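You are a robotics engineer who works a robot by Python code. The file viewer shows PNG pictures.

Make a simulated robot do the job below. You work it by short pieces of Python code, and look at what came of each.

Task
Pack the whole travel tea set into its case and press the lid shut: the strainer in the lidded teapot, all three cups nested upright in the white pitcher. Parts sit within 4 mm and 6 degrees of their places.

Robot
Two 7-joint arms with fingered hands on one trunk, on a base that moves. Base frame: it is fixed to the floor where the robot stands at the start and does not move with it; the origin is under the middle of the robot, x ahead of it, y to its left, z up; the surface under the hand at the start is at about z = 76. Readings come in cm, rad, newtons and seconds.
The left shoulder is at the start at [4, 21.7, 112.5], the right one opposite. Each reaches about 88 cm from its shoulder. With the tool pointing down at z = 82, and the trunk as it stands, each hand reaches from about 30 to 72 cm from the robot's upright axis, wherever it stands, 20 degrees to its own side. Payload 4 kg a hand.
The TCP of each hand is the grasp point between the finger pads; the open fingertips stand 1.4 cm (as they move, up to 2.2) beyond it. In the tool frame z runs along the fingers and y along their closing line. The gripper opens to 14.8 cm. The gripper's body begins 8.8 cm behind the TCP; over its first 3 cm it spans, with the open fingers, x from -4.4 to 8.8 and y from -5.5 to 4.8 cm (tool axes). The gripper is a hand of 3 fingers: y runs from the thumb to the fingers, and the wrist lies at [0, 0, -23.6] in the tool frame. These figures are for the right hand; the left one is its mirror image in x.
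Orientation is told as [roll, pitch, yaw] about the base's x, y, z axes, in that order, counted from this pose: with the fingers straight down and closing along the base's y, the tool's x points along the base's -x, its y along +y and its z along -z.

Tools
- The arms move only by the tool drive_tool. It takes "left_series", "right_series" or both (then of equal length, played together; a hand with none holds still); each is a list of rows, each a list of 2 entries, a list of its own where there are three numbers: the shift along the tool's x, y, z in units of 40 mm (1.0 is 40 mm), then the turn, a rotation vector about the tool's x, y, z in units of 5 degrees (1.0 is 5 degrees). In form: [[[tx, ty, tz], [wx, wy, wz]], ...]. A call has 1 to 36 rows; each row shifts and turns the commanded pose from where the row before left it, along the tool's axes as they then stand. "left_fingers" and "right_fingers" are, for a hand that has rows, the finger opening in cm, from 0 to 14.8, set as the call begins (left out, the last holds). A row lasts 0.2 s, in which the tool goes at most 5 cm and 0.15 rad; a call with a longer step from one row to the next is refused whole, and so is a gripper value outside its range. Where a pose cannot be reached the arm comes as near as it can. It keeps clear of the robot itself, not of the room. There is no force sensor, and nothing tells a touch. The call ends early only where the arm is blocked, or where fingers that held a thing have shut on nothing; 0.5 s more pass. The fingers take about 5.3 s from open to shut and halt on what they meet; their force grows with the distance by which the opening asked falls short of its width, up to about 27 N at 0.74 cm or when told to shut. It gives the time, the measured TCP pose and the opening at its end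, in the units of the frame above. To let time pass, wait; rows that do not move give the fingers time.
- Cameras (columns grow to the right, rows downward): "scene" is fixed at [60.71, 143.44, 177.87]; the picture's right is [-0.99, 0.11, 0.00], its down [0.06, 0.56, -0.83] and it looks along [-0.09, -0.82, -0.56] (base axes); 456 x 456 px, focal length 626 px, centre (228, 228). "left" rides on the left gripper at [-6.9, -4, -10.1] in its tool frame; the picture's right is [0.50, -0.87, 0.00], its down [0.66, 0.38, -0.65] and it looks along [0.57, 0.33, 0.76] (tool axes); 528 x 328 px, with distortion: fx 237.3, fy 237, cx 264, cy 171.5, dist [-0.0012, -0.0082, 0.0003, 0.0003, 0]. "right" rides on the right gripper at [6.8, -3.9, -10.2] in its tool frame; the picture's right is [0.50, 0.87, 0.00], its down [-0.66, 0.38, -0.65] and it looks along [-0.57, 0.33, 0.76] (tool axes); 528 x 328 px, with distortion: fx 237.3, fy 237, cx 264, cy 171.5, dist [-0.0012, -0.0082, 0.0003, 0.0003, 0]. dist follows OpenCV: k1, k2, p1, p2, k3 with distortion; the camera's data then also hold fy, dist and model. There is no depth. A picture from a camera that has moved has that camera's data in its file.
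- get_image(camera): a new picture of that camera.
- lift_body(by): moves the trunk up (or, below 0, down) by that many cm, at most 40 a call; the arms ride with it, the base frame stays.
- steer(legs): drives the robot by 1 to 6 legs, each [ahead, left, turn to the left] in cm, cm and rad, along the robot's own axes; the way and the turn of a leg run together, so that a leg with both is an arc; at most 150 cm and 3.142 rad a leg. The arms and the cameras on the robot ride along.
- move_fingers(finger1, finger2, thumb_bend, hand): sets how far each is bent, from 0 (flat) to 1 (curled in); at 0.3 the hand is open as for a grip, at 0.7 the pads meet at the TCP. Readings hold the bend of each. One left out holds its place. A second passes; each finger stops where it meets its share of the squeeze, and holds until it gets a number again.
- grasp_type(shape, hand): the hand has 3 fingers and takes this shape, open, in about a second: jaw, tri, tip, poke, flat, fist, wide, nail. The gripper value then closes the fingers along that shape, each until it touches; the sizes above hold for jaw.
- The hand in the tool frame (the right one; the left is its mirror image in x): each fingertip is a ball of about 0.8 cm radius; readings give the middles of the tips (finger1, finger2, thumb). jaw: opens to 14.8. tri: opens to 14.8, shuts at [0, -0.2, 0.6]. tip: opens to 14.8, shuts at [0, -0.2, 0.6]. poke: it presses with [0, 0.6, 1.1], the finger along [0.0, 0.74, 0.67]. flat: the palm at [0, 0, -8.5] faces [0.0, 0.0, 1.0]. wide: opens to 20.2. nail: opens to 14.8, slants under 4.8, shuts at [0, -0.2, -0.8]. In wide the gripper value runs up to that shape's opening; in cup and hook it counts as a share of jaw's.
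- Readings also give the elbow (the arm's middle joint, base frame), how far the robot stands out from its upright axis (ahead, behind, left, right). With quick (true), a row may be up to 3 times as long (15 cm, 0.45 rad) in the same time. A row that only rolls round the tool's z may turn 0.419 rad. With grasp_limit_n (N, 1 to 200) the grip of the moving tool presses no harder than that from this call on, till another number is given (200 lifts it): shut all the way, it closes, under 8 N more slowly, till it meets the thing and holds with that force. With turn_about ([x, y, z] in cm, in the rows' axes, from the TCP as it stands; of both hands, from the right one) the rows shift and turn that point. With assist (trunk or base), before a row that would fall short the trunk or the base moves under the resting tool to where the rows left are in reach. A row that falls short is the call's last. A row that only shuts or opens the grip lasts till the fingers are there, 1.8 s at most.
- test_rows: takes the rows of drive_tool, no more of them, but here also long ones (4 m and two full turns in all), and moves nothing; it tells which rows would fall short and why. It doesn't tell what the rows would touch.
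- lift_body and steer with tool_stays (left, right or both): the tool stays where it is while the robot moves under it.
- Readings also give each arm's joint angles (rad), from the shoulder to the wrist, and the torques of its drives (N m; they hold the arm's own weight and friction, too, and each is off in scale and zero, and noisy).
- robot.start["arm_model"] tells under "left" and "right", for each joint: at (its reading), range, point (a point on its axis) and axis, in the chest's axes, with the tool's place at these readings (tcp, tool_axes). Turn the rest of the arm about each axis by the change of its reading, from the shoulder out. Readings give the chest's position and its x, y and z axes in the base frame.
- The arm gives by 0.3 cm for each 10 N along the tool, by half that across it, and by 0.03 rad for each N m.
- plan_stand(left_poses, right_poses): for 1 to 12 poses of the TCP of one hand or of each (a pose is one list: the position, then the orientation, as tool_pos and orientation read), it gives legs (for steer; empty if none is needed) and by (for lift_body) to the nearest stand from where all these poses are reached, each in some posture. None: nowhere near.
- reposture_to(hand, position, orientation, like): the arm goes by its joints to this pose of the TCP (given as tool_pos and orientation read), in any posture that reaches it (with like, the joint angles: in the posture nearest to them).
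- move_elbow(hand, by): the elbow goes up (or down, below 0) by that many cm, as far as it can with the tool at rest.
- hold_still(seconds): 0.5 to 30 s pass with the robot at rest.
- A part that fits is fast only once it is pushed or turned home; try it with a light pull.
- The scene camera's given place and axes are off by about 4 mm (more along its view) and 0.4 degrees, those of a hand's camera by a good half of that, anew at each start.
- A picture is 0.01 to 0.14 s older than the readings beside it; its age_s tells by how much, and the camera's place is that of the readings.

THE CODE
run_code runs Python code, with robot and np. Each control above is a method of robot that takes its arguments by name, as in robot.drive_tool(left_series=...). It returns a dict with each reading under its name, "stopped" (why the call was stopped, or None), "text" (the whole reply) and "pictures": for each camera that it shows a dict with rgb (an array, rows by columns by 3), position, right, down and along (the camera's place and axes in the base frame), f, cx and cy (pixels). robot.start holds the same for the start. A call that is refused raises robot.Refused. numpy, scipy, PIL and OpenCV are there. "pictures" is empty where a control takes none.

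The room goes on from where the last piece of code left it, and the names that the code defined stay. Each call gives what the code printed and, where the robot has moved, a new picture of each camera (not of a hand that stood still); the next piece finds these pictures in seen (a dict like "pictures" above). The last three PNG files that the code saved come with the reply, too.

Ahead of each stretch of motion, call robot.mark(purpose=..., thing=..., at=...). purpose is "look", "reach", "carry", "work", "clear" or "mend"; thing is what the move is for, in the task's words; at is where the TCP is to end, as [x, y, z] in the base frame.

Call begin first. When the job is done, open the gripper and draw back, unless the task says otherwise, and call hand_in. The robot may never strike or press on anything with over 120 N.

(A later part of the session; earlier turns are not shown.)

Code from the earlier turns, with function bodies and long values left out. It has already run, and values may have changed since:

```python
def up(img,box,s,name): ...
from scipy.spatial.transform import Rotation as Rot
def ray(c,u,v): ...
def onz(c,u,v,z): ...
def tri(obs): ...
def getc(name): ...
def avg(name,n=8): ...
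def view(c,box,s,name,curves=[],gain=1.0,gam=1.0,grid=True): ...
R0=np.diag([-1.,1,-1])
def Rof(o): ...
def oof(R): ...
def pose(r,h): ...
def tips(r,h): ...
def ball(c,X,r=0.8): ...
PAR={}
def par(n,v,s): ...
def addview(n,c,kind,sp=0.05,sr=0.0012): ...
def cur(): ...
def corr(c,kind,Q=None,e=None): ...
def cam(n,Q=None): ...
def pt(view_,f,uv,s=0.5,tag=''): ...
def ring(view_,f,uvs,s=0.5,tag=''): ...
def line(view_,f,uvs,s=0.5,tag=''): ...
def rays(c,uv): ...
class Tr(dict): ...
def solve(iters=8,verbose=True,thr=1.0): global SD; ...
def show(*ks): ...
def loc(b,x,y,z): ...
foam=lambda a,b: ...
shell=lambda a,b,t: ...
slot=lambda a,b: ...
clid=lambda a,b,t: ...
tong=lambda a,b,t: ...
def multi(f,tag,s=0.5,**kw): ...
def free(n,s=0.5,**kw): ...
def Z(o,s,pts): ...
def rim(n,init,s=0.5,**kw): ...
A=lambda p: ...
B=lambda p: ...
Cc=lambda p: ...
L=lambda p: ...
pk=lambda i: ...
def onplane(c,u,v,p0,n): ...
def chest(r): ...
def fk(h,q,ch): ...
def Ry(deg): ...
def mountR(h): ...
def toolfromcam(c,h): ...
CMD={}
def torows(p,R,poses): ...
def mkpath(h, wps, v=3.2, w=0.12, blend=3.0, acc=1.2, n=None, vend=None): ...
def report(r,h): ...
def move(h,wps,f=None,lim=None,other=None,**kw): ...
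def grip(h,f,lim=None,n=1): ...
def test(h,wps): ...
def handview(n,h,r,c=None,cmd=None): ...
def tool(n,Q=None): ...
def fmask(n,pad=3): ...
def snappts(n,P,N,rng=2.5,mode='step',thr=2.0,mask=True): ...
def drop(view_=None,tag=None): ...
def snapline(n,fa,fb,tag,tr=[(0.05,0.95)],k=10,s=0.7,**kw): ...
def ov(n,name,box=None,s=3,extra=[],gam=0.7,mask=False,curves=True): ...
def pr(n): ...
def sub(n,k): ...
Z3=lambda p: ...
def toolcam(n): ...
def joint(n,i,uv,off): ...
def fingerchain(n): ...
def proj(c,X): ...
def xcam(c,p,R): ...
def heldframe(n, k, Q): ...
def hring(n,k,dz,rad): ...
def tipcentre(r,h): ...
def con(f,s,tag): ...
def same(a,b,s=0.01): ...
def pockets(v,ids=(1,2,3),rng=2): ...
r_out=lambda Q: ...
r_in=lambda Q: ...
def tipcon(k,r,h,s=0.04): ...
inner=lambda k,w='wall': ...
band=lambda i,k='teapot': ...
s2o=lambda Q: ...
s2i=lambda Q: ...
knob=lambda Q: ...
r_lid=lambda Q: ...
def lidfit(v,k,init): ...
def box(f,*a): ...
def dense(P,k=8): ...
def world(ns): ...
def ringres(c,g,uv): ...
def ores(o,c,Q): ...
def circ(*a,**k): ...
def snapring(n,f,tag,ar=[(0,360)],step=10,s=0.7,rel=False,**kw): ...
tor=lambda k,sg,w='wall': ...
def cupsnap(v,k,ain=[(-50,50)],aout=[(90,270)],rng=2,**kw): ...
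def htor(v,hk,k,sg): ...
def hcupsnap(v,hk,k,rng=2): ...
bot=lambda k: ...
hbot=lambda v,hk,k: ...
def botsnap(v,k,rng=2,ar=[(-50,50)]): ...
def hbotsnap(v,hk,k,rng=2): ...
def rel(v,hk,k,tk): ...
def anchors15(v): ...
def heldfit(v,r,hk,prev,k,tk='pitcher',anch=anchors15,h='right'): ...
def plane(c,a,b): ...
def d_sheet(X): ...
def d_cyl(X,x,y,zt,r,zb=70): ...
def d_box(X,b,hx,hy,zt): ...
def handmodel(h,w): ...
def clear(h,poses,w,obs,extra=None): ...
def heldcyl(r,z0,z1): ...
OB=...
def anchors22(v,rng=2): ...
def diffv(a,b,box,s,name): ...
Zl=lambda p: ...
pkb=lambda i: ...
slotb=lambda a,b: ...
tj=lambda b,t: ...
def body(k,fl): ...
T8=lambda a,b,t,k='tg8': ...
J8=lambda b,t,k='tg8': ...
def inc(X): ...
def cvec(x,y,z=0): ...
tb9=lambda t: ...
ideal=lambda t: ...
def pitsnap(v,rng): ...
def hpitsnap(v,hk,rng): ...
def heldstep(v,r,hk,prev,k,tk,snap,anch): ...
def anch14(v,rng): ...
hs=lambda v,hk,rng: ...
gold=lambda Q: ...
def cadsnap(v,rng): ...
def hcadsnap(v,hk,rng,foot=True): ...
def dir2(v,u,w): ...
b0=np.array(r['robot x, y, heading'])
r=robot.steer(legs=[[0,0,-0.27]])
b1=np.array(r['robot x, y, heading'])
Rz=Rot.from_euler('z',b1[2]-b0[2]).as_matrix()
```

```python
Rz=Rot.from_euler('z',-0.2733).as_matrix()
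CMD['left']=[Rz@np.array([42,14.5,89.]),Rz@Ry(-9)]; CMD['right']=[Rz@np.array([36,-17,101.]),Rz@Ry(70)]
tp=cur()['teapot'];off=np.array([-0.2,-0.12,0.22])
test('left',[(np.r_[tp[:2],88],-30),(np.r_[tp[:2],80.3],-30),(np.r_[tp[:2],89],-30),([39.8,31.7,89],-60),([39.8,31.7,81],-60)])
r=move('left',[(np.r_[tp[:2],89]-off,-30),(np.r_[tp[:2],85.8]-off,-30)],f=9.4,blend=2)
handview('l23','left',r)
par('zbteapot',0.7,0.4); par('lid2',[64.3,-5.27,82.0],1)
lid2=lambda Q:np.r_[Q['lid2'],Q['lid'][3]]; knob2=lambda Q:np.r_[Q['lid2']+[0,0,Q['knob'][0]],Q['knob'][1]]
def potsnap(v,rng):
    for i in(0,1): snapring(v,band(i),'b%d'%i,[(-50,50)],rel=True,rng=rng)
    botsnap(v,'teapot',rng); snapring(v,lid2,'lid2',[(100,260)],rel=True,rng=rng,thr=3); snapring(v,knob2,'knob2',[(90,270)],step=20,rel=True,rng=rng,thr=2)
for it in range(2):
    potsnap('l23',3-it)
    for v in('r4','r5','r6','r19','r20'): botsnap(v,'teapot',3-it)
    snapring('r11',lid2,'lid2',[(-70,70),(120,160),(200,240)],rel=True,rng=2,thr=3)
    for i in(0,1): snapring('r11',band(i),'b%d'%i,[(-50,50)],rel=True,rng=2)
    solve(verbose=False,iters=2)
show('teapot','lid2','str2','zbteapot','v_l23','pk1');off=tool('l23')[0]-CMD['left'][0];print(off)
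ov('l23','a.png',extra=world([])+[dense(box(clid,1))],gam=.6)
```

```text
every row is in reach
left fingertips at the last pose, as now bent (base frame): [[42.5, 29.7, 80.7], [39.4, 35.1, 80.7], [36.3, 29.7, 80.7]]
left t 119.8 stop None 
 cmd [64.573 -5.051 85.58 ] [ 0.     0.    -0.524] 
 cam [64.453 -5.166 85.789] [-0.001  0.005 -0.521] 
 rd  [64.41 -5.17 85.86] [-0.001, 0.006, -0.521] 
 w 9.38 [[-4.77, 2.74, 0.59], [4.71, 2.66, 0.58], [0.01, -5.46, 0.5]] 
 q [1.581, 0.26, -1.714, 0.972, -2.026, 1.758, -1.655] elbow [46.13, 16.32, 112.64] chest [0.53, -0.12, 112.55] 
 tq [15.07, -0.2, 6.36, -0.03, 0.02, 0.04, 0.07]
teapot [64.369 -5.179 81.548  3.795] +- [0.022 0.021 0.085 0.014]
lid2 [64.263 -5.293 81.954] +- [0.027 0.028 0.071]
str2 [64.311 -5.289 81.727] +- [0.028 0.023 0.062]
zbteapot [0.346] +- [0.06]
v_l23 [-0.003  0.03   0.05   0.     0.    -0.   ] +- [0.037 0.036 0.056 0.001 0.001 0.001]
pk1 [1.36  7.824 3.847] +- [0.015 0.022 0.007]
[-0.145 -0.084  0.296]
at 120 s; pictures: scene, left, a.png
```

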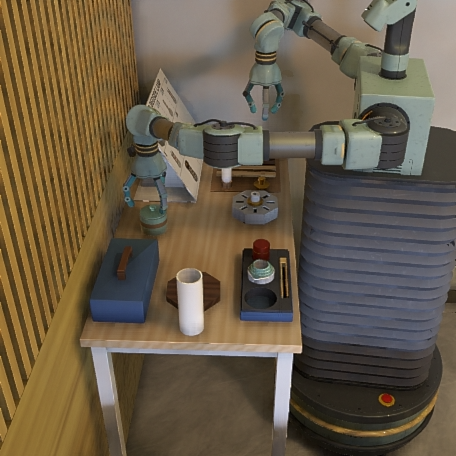

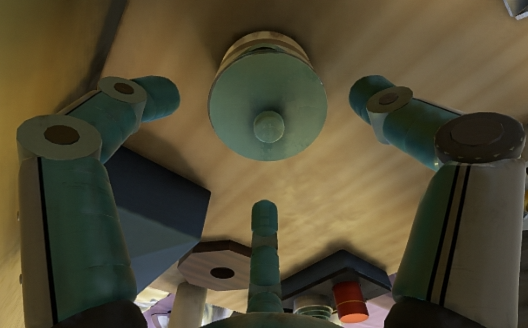

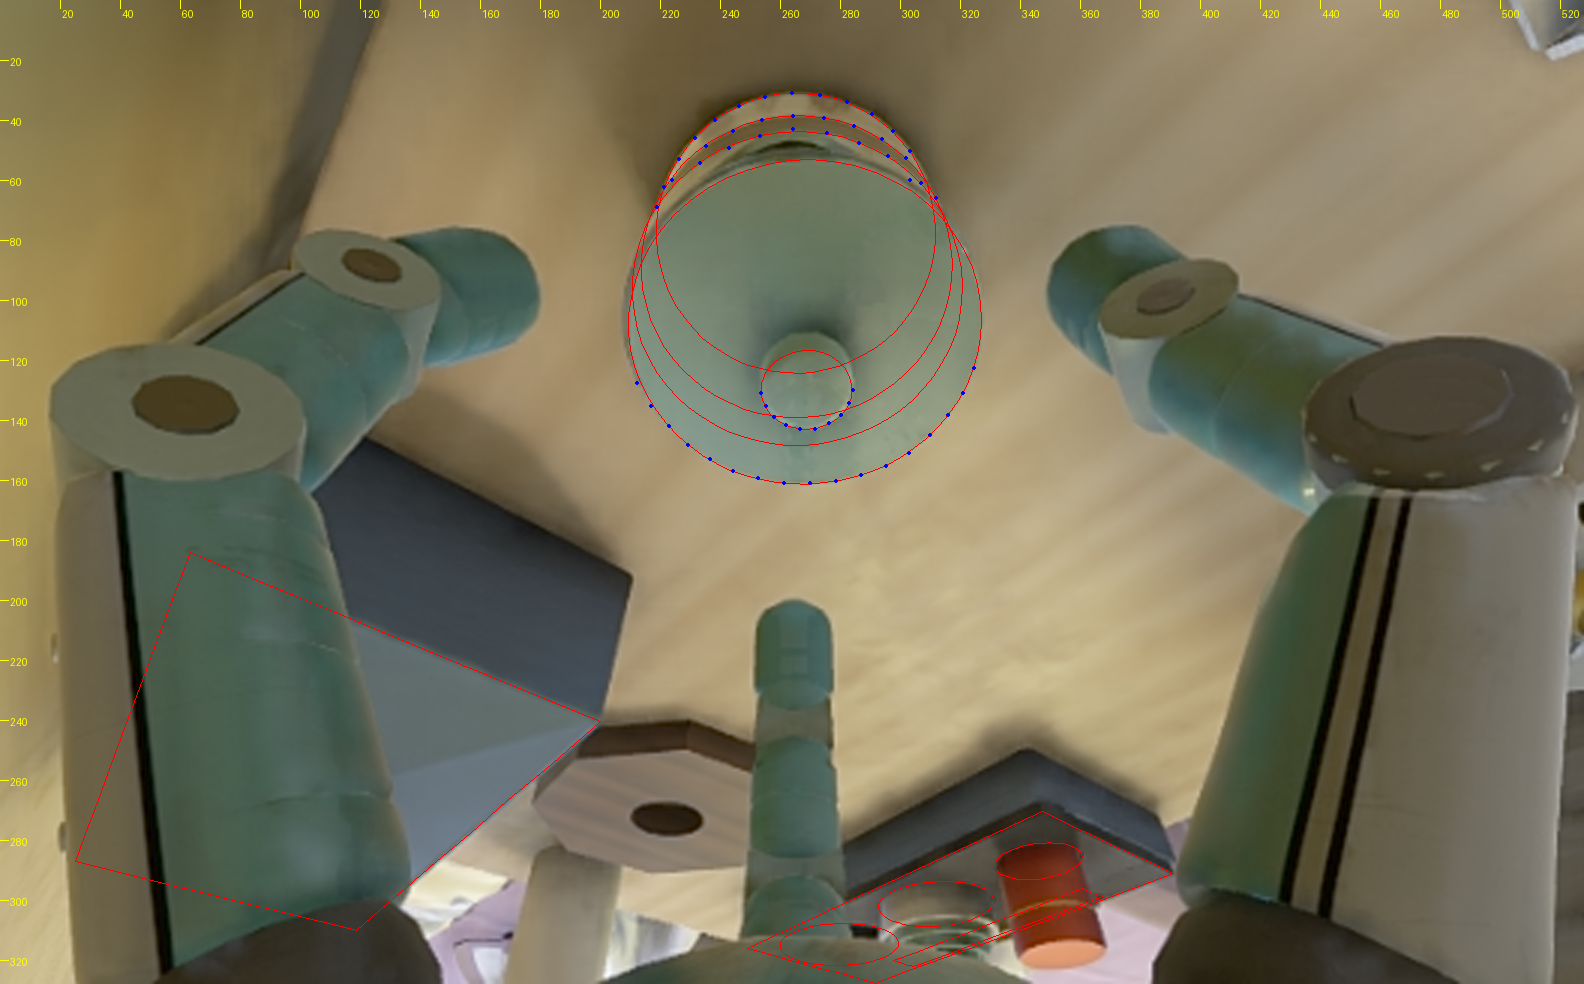

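```python
tp=cur()['teapot']; off[2]=0.24
r=move('left',[(np.r_[tp[:2],83.5]-off,-30),(np.r_[tp[:2],80.6]-off,-30)],v=1.4,acc=0.6)
handview('l24','left',r)
r=grip('left',0,lim=12)
handview('l25','left',r)
par('h25',[0,0,-1.0,0,0],np.array([.3,.3,.3,.015,.015])); tipcon('h25',r,'left',0.07)
con(lambda Q:heldframe('l25','h25',Q)[0][2]-Q['teapot'][2],0.03,'stand')
par('lidrel',(Ry(-30)@R0).T@(cur()['lid2']-tp[:3]),np.array([.1,.1,.03]))
def hpotsnap(v,hk,rng,foot=True):
    for i in(0,1): snapring(v,hring(v,hk,lambda Q,i=i:Q['band'][i],lambda Q:Q['teapot'][3]+Q['band'][2]),'hb%d'%i,[(-40,40)],rel=True,rng=rng,mask=False)
    if foot: hbotsnap(v,hk,'teapot',rng)
    snapring(v,lambda Q:(*heldframe(v,hk,Q),np.r_[Q['lidrel'],Q['lid'][3]]),'hl',[(100,160),(200,260)],rel=True,rng=rng,thr=3,mask=False)
    snapring(v,lambda Q:(*heldframe(v,hk,Q),np.r_[Q['lidrel']+[0,0,Q['knob'][0]],Q['knob'][1]]),'hk',[(90,270)],step=20,rel=True,rng=rng,thr=2,mask=False)
for it in range(2):
    potsnap('l24',3-it); hpotsnap('l25','h25',3.5-1.5*it)
    for v in('l23','l24','l25'): snapline(v,foam(1,-1),foam(1,1),'foam+x',k=20,rng=1.5,thr=4); snapline(v,foam(1,-1),foam(-1,-1),'foam-y',k=8,rng=1.5,thr=4)
    solve(verbose=False,iters=2)
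show('teapot','h25','lidrel');print(PAR['lidrel'][1],tool('l24')[0],tool('l25')[0],heldframe('l25','h25',cur())[0])
ov('l25','a.png'); diffv('l24','l25',(170,30,360,230),4,'b.png')
```

```text
left t 121.4 stop None 
 cmd [64.514 -5.095 80.36 ] [ 0.     0.    -0.524] 
 cam [64.437 -5.164 80.527] [-0.001  0.006 -0.52 ] 
 rd  [64.48 -5.11 80.46] [-0.001, 0.006, -0.523] 
 w 9.38 [[-4.77, 2.74, 0.59], [4.71, 2.66, 0.58], [0.01, -5.46, 0.5]] 
 q [1.492, 0.244, -1.716, 0.935, -2.039, 1.669, -1.63] elbow [46.07, 15.71, 109.48] chest [0.53, -0.13, 112.55] 
 tq [15.9, 0.51, 5.4, 0.39, 0.01, -0.04, 0.09]
left t 122.9 stop None 
 cmd [64.514 -5.095 80.36 ] [ 0.     0.    -0.524] 
 cam [64.445 -5.133 80.498] [-0.     0.006 -0.52 ] 
 rd  [64.48 -5.08 80.44] [-0.001, 0.006, -0.521] 
 w 7.06 [[-3.62, 2.2, 0.55], [3.69, 2.06, 0.61], [-0.03, -4.37, 0.57]] 
 q [1.491, 0.246, -1.716, 0.937, -2.039, 1.669, -1.628] elbow [46.0, 16.01, 109.36] chest [0.54, -0.14, 112.55] 
 tq [16.22, -0.21, 6.06, 0.27, -0.03, -0.06, 0.04]
teapot [64.375 -5.18  81.519  3.8  ] +- [0.021 0.021 0.073 0.013]
h25 [-0.009 -0.067 -0.991 -0.006 -0.008] +- [0.027 0.026 0.072 0.004 0.004]
lidrel [-0.033 -0.143  0.402] +- [0.051 0.031 0.029]
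[-0.035 -0.152  0.407] [64.397 -5.135 80.548] [64.441 -5.1   80.526] [64.422 -5.165 81.517]
at 123 s; pictures: scene, left, a.png, b.png
```

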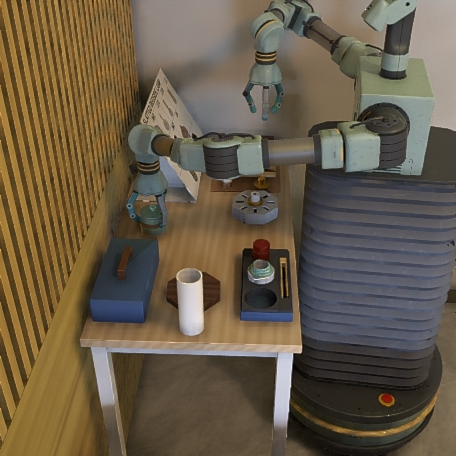

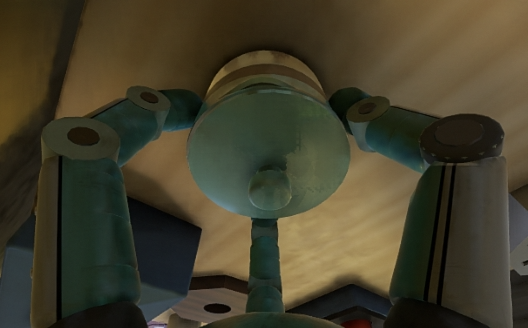

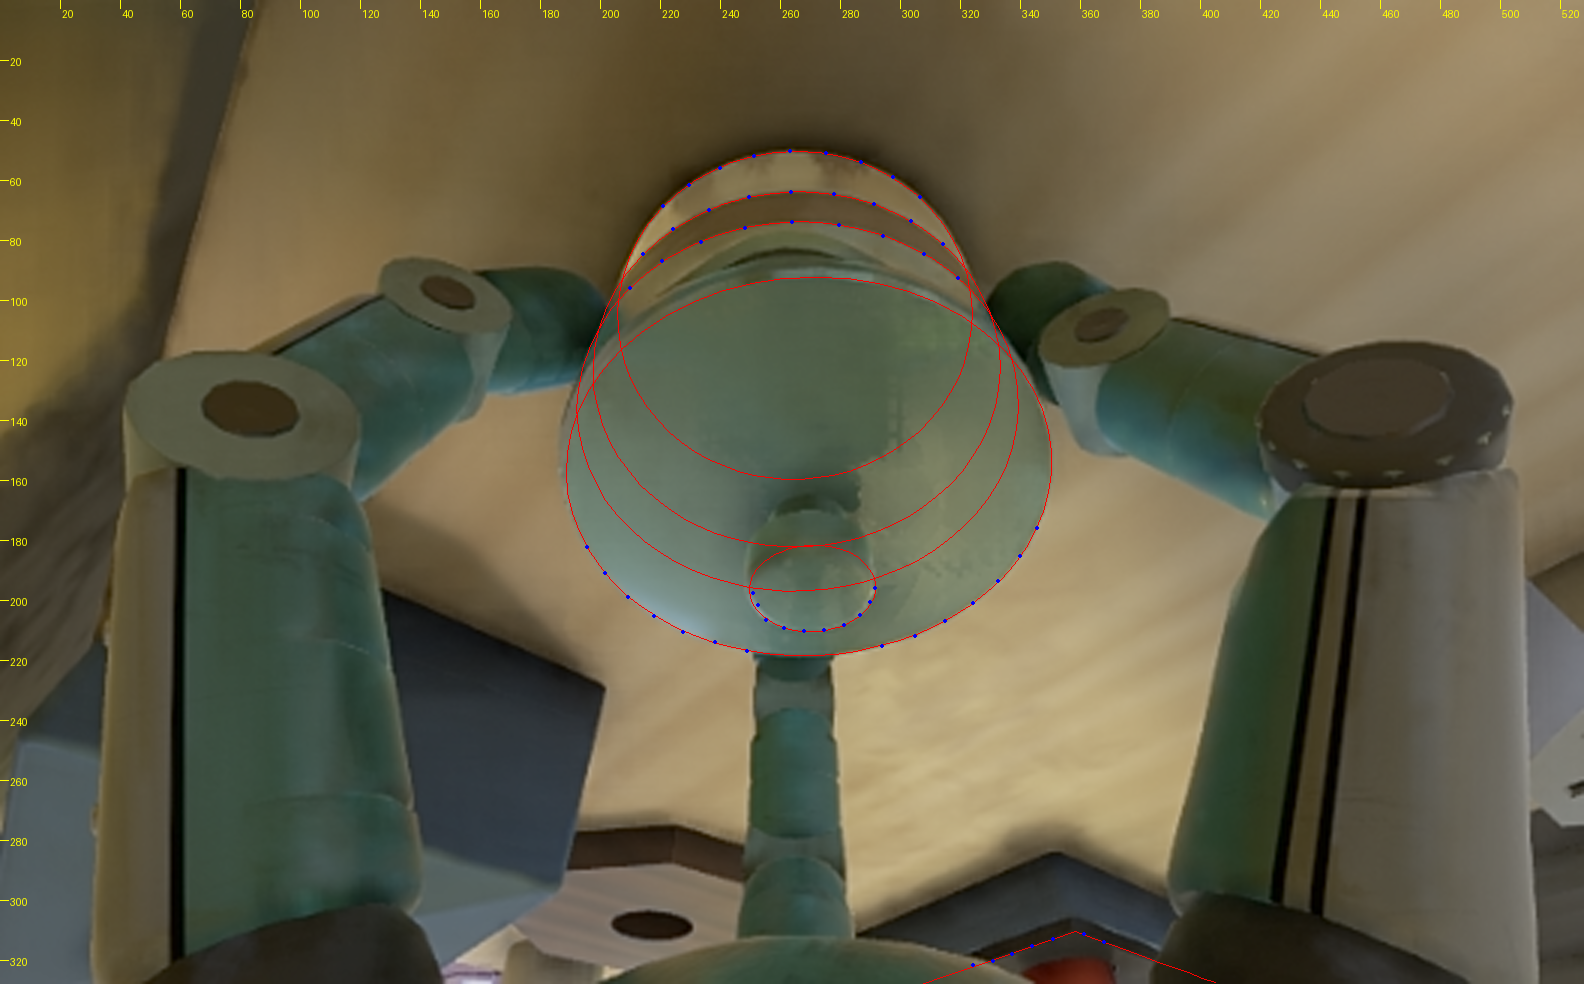

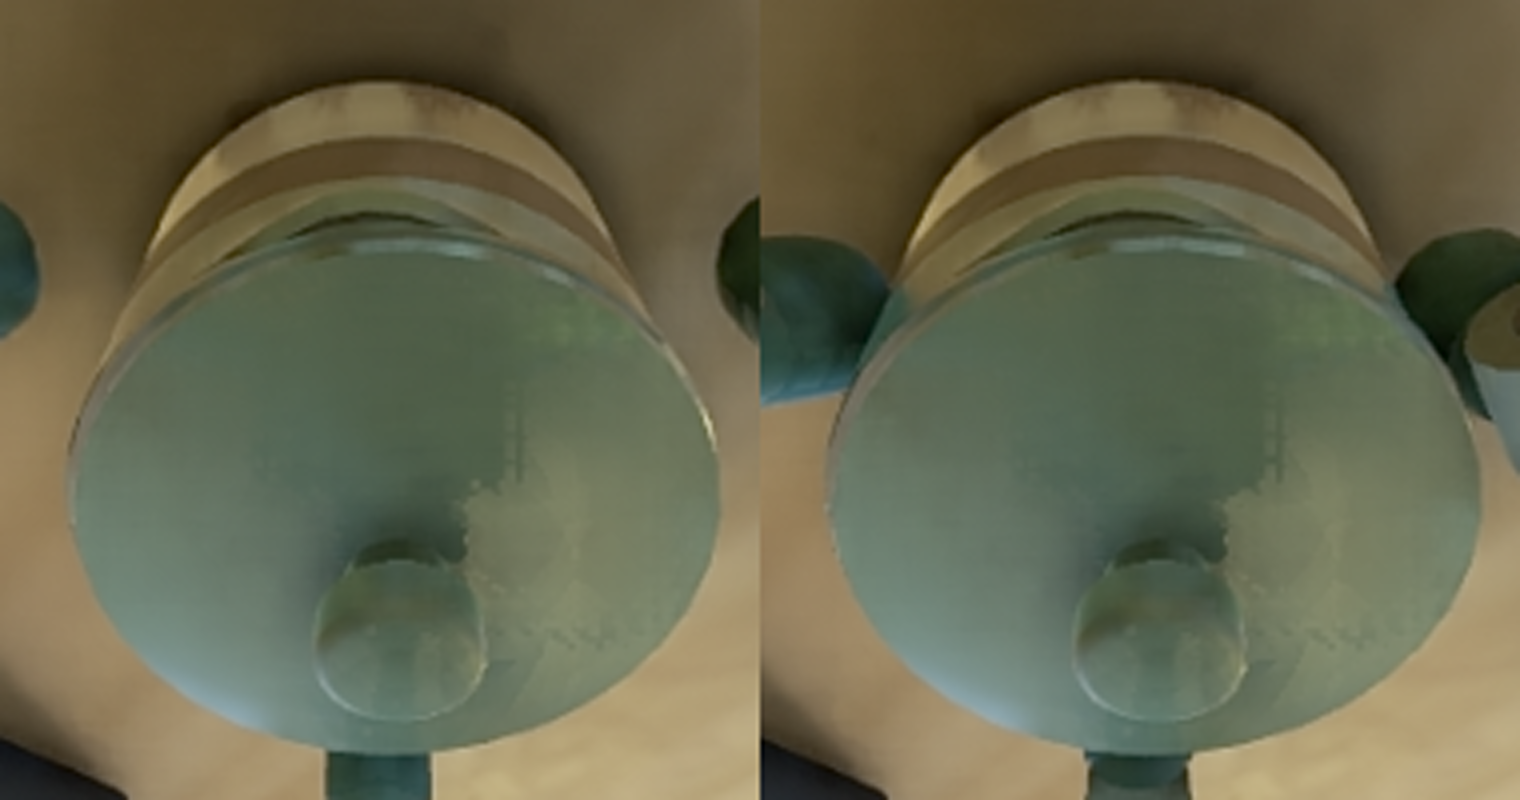

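```python
c=avg('scene',4); view(c,(0,0,456,456),2,'a.png')
c=avg('left',4); view(c,(0,0,528,328),2,'b.png')
Q=cur()
for k in ['teapot','band','lid','lidrel','knob','h25','case','foam','shell','clid','clidd','clidh','tz','pk1','pk2','pk3']: print(k,Q[k])
print([k for k in PAR if not k.startswith('v_')])
print(CMD)
```

```text
teapot [64.375 -5.18  81.519  3.8  ]
band [-1.409 -2.766  0.024]
lid [ 51.71  -10.837  76.771   3.725]
lidrel [-0.033 -0.143  0.402]
knob [1.775 0.869]
h25 [-0.009 -0.067 -0.991 -0.006 -0.008]
case [37.17  24.137 -0.159]
foam [ 5.759 11.95   3.339]
shell [ 6.036 12.126  2.809]
clid [71.422 20.387 -0.175]
clidd [ 6.047 12.153]
clidh [6.57]
tz [75.96]
pk1 [1.36  7.825 3.848]
pk2 [ 1.361 -0.754  3.365]
pk3 [ 1.36  -8.246  2.273]
['m_scene', 'm_left', 'm_right', 'tz', 'case', 'foam', 'shell', 'slot', 'clid', 'clidh', 'tongs', 'tongd', 'clidd', 'tc', 'o1', 'o2', 'c_knob', 'teapot', 'cupM', 'pitcher', 'cupL', 'caddy', 'lid', 'strainer', 'cupS', 'pk1', 'pk2', 'pk3', 'tube', 'str_in', 'h_str', 'bias', 'wall', 'wallT', 'h_str4', 'band', 'h_str5', 'str2', 'knob', 'h_lid', 'h_lid10', 'h14', 'h15', 'zbcupL', 'zbcupM', 'zbcupS', 'zbpitcher', 'h16', 'cupL2', 'h21', 'h22', 'cupM2', 'h27', 'h28', 'pdepth', 'sdepth', 'tjoint', 'tg8', 'tg9', 'pitcher2', 'zbpitcher2', 'cupS2', 'h13', 'h14p', 'h15p', 'h16p', 'zbcaddy', 'gold', 'h19', 'h20', 'h21c', 'zbteapot', 'lid2', 'h25', 'lidrel']
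{'left': [array([64.514, -5.095, 80.36 ]), array([[-0.866,  0.5  ,  0.   ],
       [ 0.5  ,  0.866,  0.   ],
       [ 0.   ,  0.   , -1.   ]])], 'right': [array([ 30.075, -26.086, 101.   ]), array([[-0.583, -0.813,  0.   ],
       [-0.813,  0.583,  0.   ],
       [ 0.   ,  0.   , -1.   ]])]}
at 123 s; pictures: a.png, b.png
```

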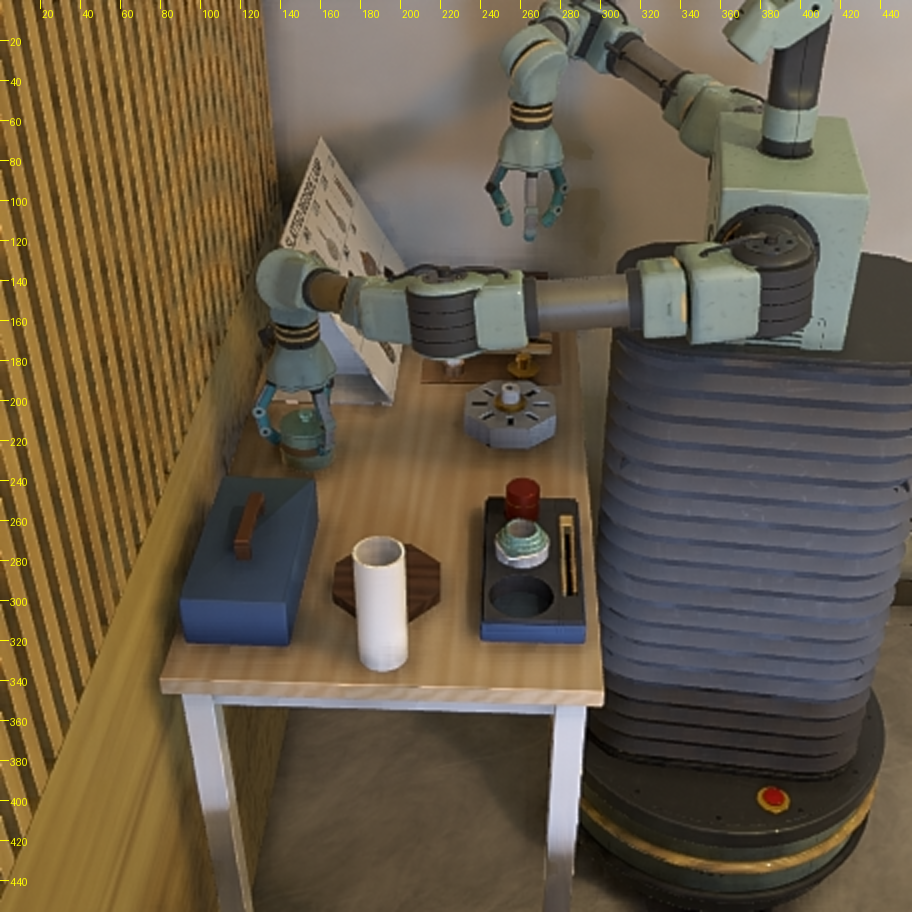

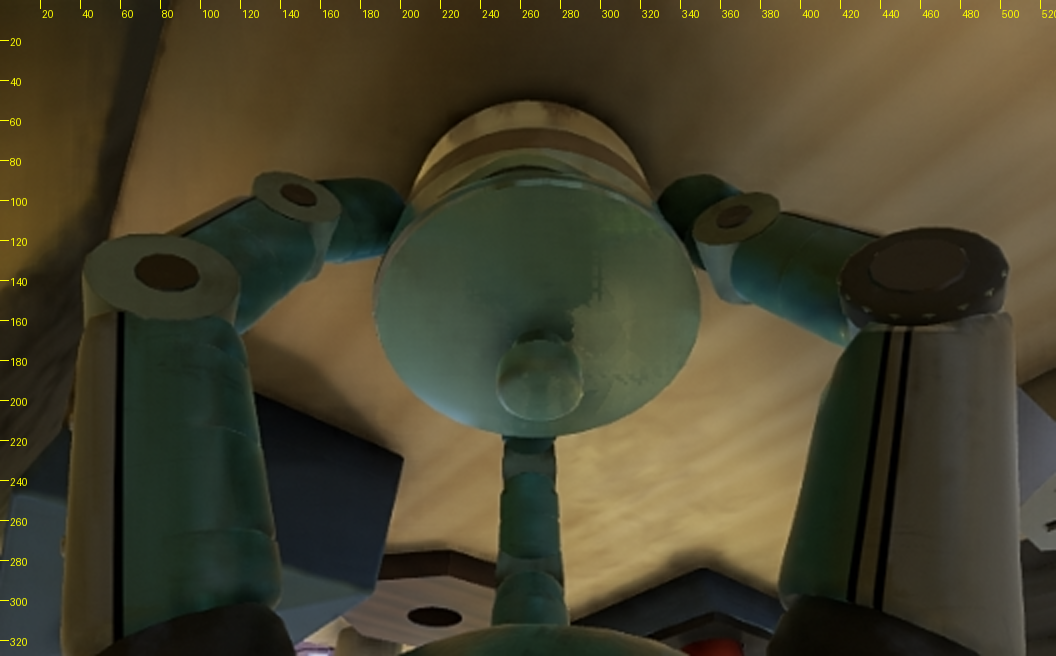

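```python
Q=cur(); t=pk(1)(Q); print(t)
hov=np.array([t[0]+0.15,t[1]+0.12,84.5])
OB2={k:OB[k] for k in ['sheet','wall','tube','case','clid','oct']}
p2=pk(2)(Q);p3=pk(3)(Q)
OB2['pit']=lambda X:d_cyl(X,p2[0],p2[1],82.9,3.35)
OB2['spout']=lambda X:d_cyl(X,40.4,26.5,81.4,0.7)
OB2['cad']=lambda X:d_cyl(X,p3[0],p3[1],83.8,2.25)
sv=[x.copy() for x in CMD['left']]
CMD['left'][0]=sv[0]+[0,0,3]
P=mkpath('left',[([62.5,-3,89.5],-32),([hov[0],hov[1],89.5],-60),(hov,-60)]); print(len(P))
print(clear('left',P,7.1,OB2,extra=heldcyl(3.8,-1,4.6)))
CMD['left']=sv
robot.mark(purpose='carry',thing='lidded teapot with the strainer',at=[float(t[0]),float(t[1]),81.2])
r=move('left',[(sv[0]+[0,0,3],None)],acc=0.6)
handview('l26','left',r)
par('h26',PAR['h25'][0],np.array([1,1,1,.1,.1])); con(lambda Q:(Q['h26']-Q['h25'])/[.1,.1,.1,.02,.02],1,'hold')
diffv('l25','l26',(160,30,370,240),3,'a.png')
```

```text
[39.75  31.648 79.299  3.848]
20
{'sheet': (7.53, 'cam', 1), 'wall': (5.43, 'j0', 0), 'tube': (9.0, 'j0', 19), 'case': (0.55, 'held', 19), 'clid': (4.18, 'held', 6), 'oct': (6.32, 'held', 19), 'pit': (1.58, 'held', 19), 'spout': (0.8, 'held', 19), 'cad': (5.06, 'held', 12)}
left t 124.2 stop None 
 cmd [64.514 -5.095 83.36 ] [ 0.     0.    -0.524] 
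 cam [64.153 -5.223 83.404] [-0.001  0.004 -0.52 ] 
 rd  [64.25 -5.21 83.5 ] [-0.001, 0.006, -0.521] 
 w 7.05 [[-3.62, 2.2, 0.55], [3.69, 2.06, 0.61], [-0.03, -4.37, 0.57]] 
 q [1.546, 0.258, -1.721, 0.976, -2.026, 1.714, -1.627] elbow [46.17, 16.25, 111.38] chest [0.56, -0.13, 112.55] 
 tq [17.21, 0.58, 5.97, 0.22, 0.16, 0.15, 0.0]
at 124 s; pictures: scene, left, a.png
```

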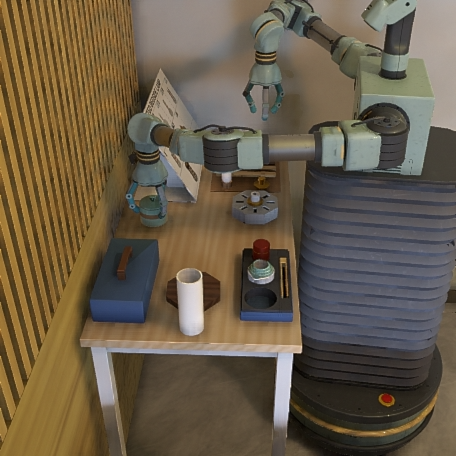

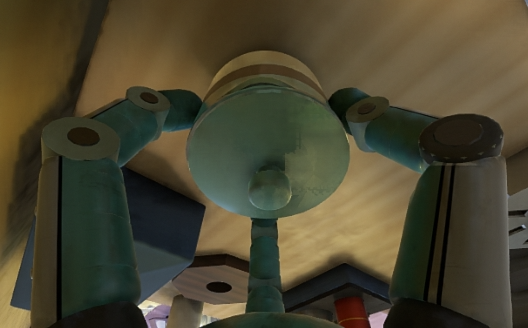

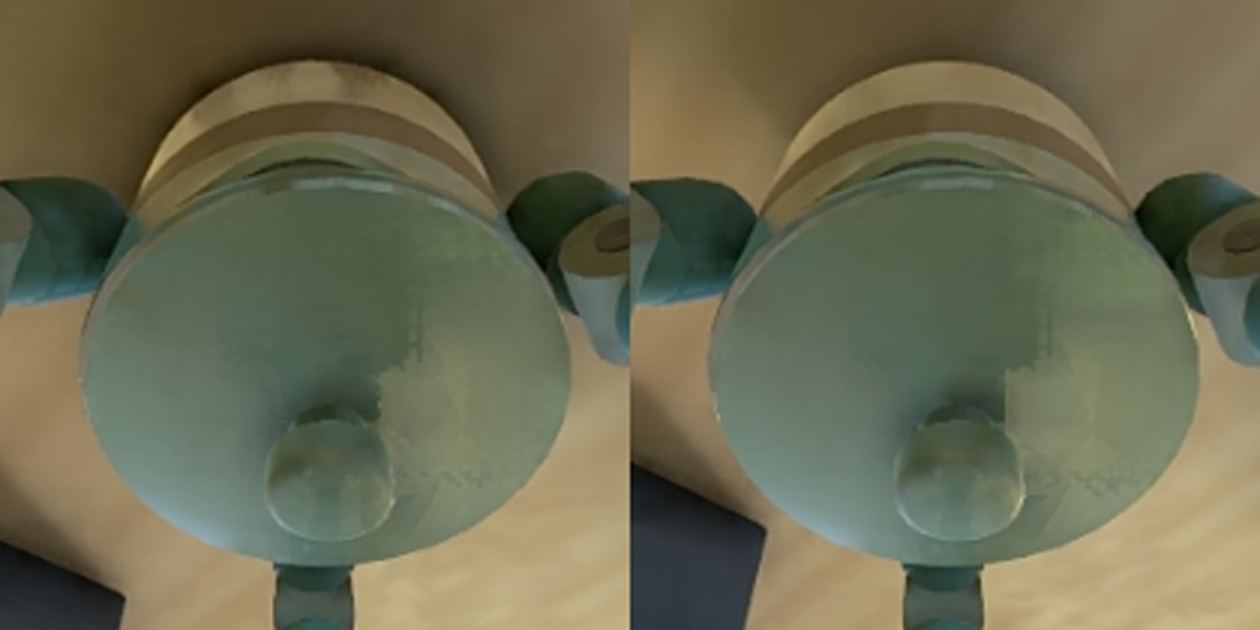

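```python
hpotsnap('l26','h26',2)
hov=np.array([t[0]+0.17,t[1]+0.12,84.55])
r=move('left',[([62.5,-3,89.5],-32),([hov[0],hov[1],89.5],-60),(hov,-60)],v=3.0,acc=0.9,vend=0.6)
handview('l27','left',r); addview('s21',avg('scene',4),'scene')
par('h27t',PAR['h26'][0],np.array([1,1,1,.1,.1])); con(lambda Q:(Q['h27t']-Q['h26'])/[.05,.05,.05,.01,.01],1,'hold')
Q=cur()
view(cam('l27'),(0,0,528,328),2,'a.png',world([]),gam=0.7)
view(cam('s21'),(220,220,320,330),8,'b.png',world([]),gam=0.7)
```

```text
left t 129.2 stop None 
 cmd [39.92  31.768 84.55 ] [ 0.     0.    -1.047] 
 cam [39.71  31.797 84.746] [-0.003 -0.    -1.041] 
 rd  [39.41 31.79 84.85] [-0.001, -0.003, -1.038] 
 w 7.01 [[-3.62, 2.2, 0.55], [3.61, 2.16, 0.59], [0.0, -4.31, 0.58]] 
 q [1.719, 1.562, -1.878, 2.323, -2.218, 1.745, -2.107] elbow [22.71, 53.96, 112.22] chest [0.44, -0.1, 112.41] 
 tq [4.4, -1.42, 6.68, 0.09, 0.06, -0.05, -0.03]
at 129 s; pictures: scene, left, a.png, b.png
```

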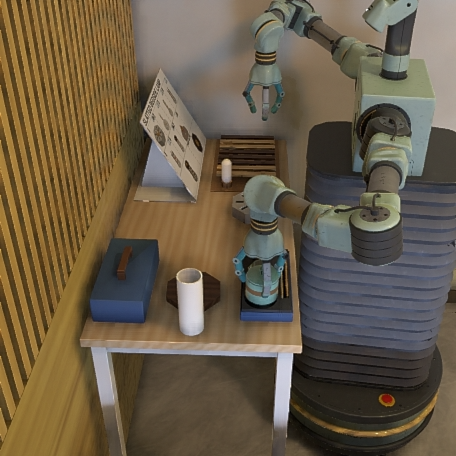

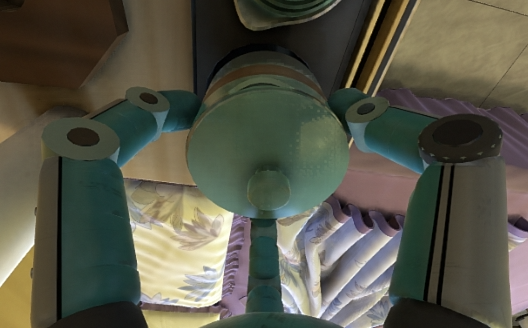

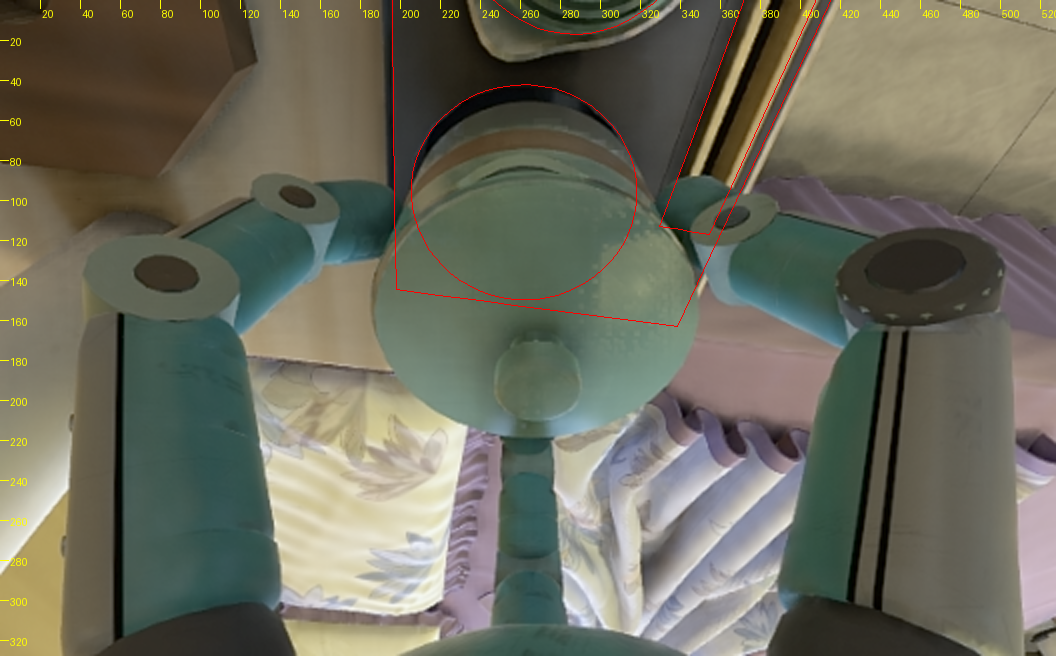

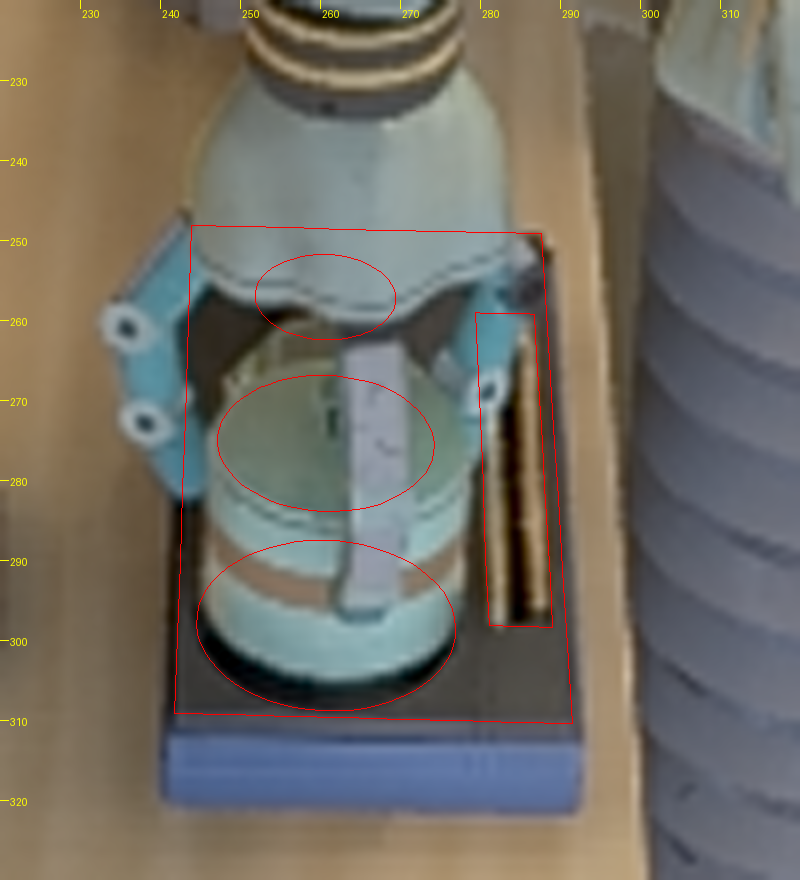

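```python
def anch27(v,rng):
    snapring(v,pk(1),'pk1',[(-70,50)],rel=True,step=8,rng=rng,mode='up',thr=4,mask=False)
    snapline(v,foam(1,-1),foam(1,1),'foam+x',tr=[(0.5,0.72)],k=12,rng=1.5,thr=3)
for it in range(2):
    anch27('l27',3-it); hpotsnap('l27','h27t',3-it); solve(verbose=False,iters=2)
show('h25','h26','h27t'); p,b,t=rel('l27','h27t','teapot',pk(1))
Q=cur()
ov('l27','a.png',(170,0,370,130),6,extra=world([]),gam=0.55,curves=False)
pp,R=heldframe('l27','h27t',Q)
print(onz(cam('l27'),(265,75),pp[2])-pp, onz(cam('l27'),(262,84),pp[2])-pp)
cs=[circ(*pk(1)(Q))]+[circ(0,0,dz,3.8)@R.T+pp for dz in(0,-1.409,-2.766,-5.55)]
view(cam('s21'),(235,255,295,325),14,'b.png',cs,gam=0.6)
```

```text
h25 [-0.009 -0.068 -0.994 -0.006 -0.009] +- [0.026 0.023 0.069 0.004 0.004]
h26 [-0.018 -0.037 -0.987 -0.003 -0.007] +- [0.026 0.024 0.07  0.004 0.004]
h27t [-0.033 -0.01  -0.978 -0.005 -0.003] +- [0.027 0.024 0.07  0.004 0.004]
rim [39.564 31.728 85.756] foot [39.592 31.713 80.191] axis [-0.005  0.003  1.   ] 
target [39.752 31.652 79.299  3.848] 
rim-target [-0.188  0.076  6.457] foot-target [-0.16   0.061  0.892] off [-0.365 -0.01   0.228]
Traceback (most recent call last):
  File "code76", line 10, in <module>
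    print(onz(cam('l27'),(265,75),pp[2])-pp, onz(cam('l27'),(262,84),pp[2])-pp)
          ~~~^^^^^^^^^^^^^^^^^^^^^^^^^^^
TypeError: onz() missing 1 required positional argument: 'z'
at 129 s; pictures: a.png
```

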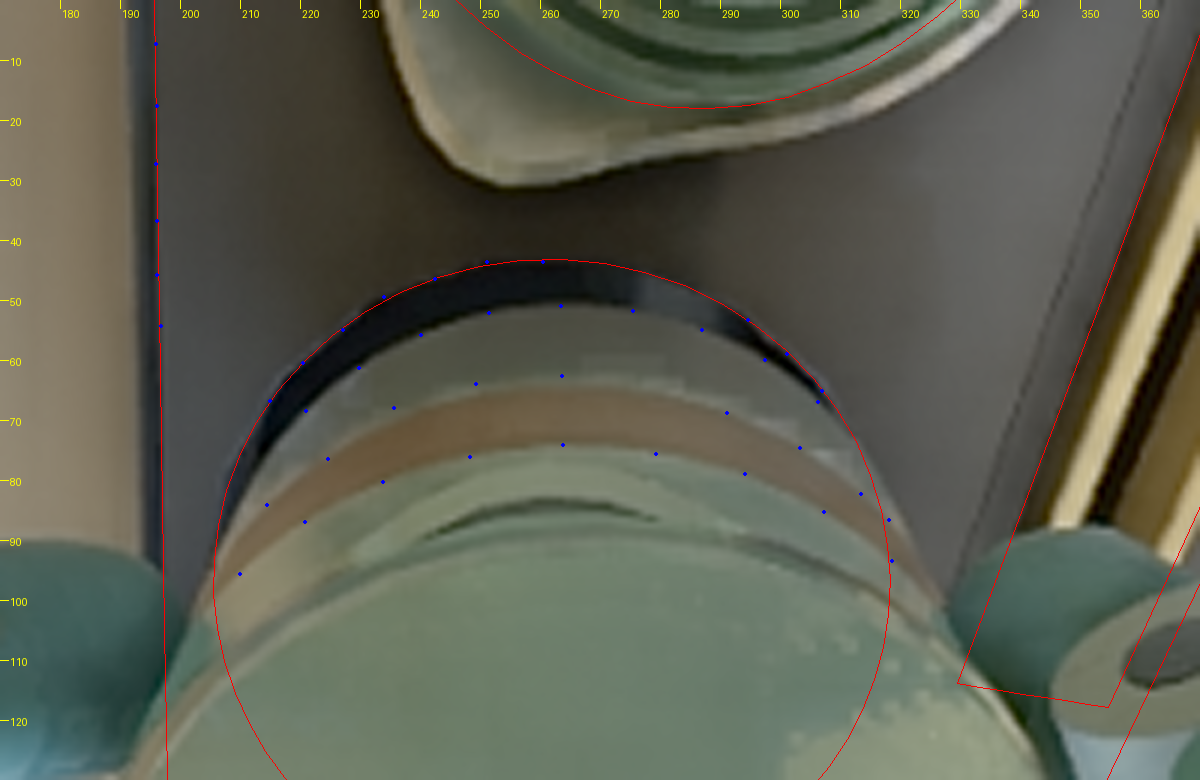

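```python
drop('l27','hb1')
diffv('l26','l27',(170,30,370,230),3,'c.png')
solve(verbose=False,iters=2); show('h25','h26','h27t'); p,b,t=rel('l27','h27t','teapot',pk(1))
Q=cur();pp,R=heldframe('l27','h27t',Q)
print(onz(cam('l27'),263,76,pp[2])-pp, Q['zbteapot'])
cs=[circ(*pk(1)(Q))]+[circ(0,0,dz,3.8)@R.T+pp for dz in(0,-1.409,-2.766,-5.55)]
view(cam('s21'),(235,255,295,325),14,'b.png',cs,gam=0.6)
```

```text
h25 [-0.009 -0.069 -0.996 -0.006 -0.009] +- [0.026 0.024 0.069 0.004 0.004]
h26 [-0.018 -0.038 -0.989 -0.003 -0.007] +- [0.026 0.024 0.07  0.004 0.004]
h27t [-0.026 -0.008 -0.976 -0.005 -0.003] +- [0.027 0.025 0.07  0.004 0.004]
rim [39.562 31.734 85.755] foot [39.589 31.718 80.193] axis [-0.005  0.003  1.   ] 
target [39.752 31.652 79.299  3.848] 
rim-target [-0.189  0.082  6.455] foot-target [-0.162  0.066  0.894] off [-0.365 -0.01   0.228]
[ 0.118 -4.226  0.   ] [0.342]
at 129 s; pictures: c.png, b.png
```

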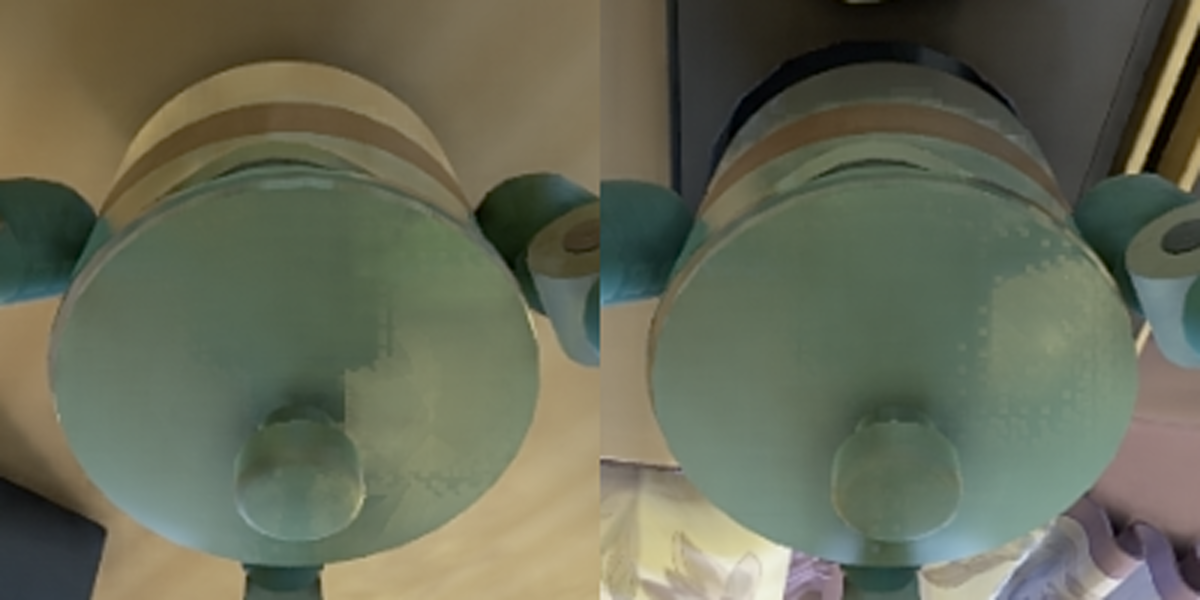

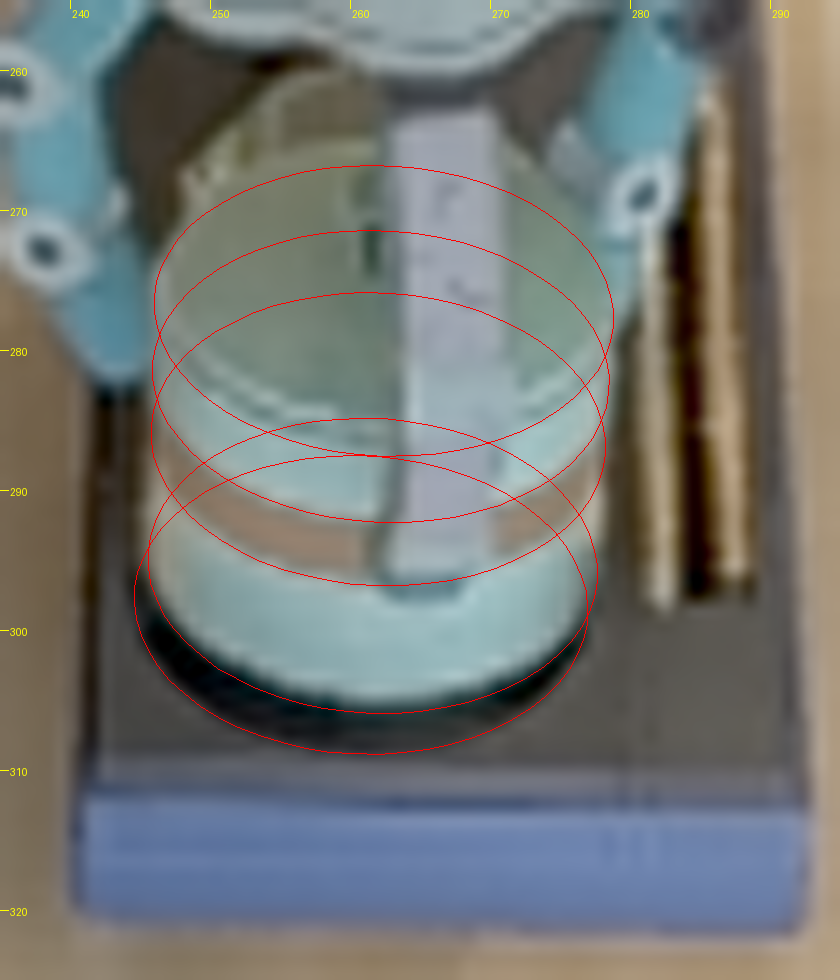

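```python
c0=CMD['left'][0]+[0.16,-0.06,0]
r=move('left',[(c0+[0,0,-0.45],None),(c0+[0,0,-1.7],None)],v=0.5,acc=0.3,blend=0.2)
def anch28(v,rng):
    snapline(v,foam(1,-1),foam(1,1),'foam+x',tr=[(0.56,0.72)],k=10,rng=1.5,thr=3)
heldstep('l28',r,'h28t','h27t','teapot',pk(1),lambda v,hk,rng:hpotsnap(v,hk,rng,foot=False),anch28)
diffv('l27','l28',(170,0,370,230),3,'c.png')
```

```text
left t 131.5 stop None 
 cmd [40.08  31.708 82.85 ] [ 0.     0.    -1.047] 
 cam [39.8   31.565 82.995] [-0.002 -0.001 -1.04 ] 
 rd  [39.75 31.56 83.12] [-0.002, -0.002, -1.04] 
 w 7.02 [[-3.62, 2.2, 0.55], [3.61, 2.16, 0.59], [0.0, -4.31, 0.58]] 
 q [1.677, 1.545, -1.901, 2.313, -2.232, 1.679, -2.066] elbow [23.08, 53.85, 112.12] chest [0.43, -0.08, 112.41] 
 tq [4.51, -1.81, 6.45, 1.68, 0.13, -0.04, 0.09]
h27t [-0.024 -0.014 -0.973 -0.005 -0.004] +- [0.027 0.024 0.069 0.004 0.004]
h28t [-0.029 -0.019 -0.987 -0.003 -0.003] +- [0.027 0.024 0.07  0.005 0.006]
rim [39.729 31.537 84.035] foot [39.748 31.52  78.481] axis [-0.003  0.003  1.   ] 
target [39.755 31.65  79.3    3.848] 
rim-target [-0.025 -0.113  4.735] foot-target [-0.007 -0.13  -0.819] off [-0.351 -0.138  0.198]
at 132 s; pictures: scene, left, c.png
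```

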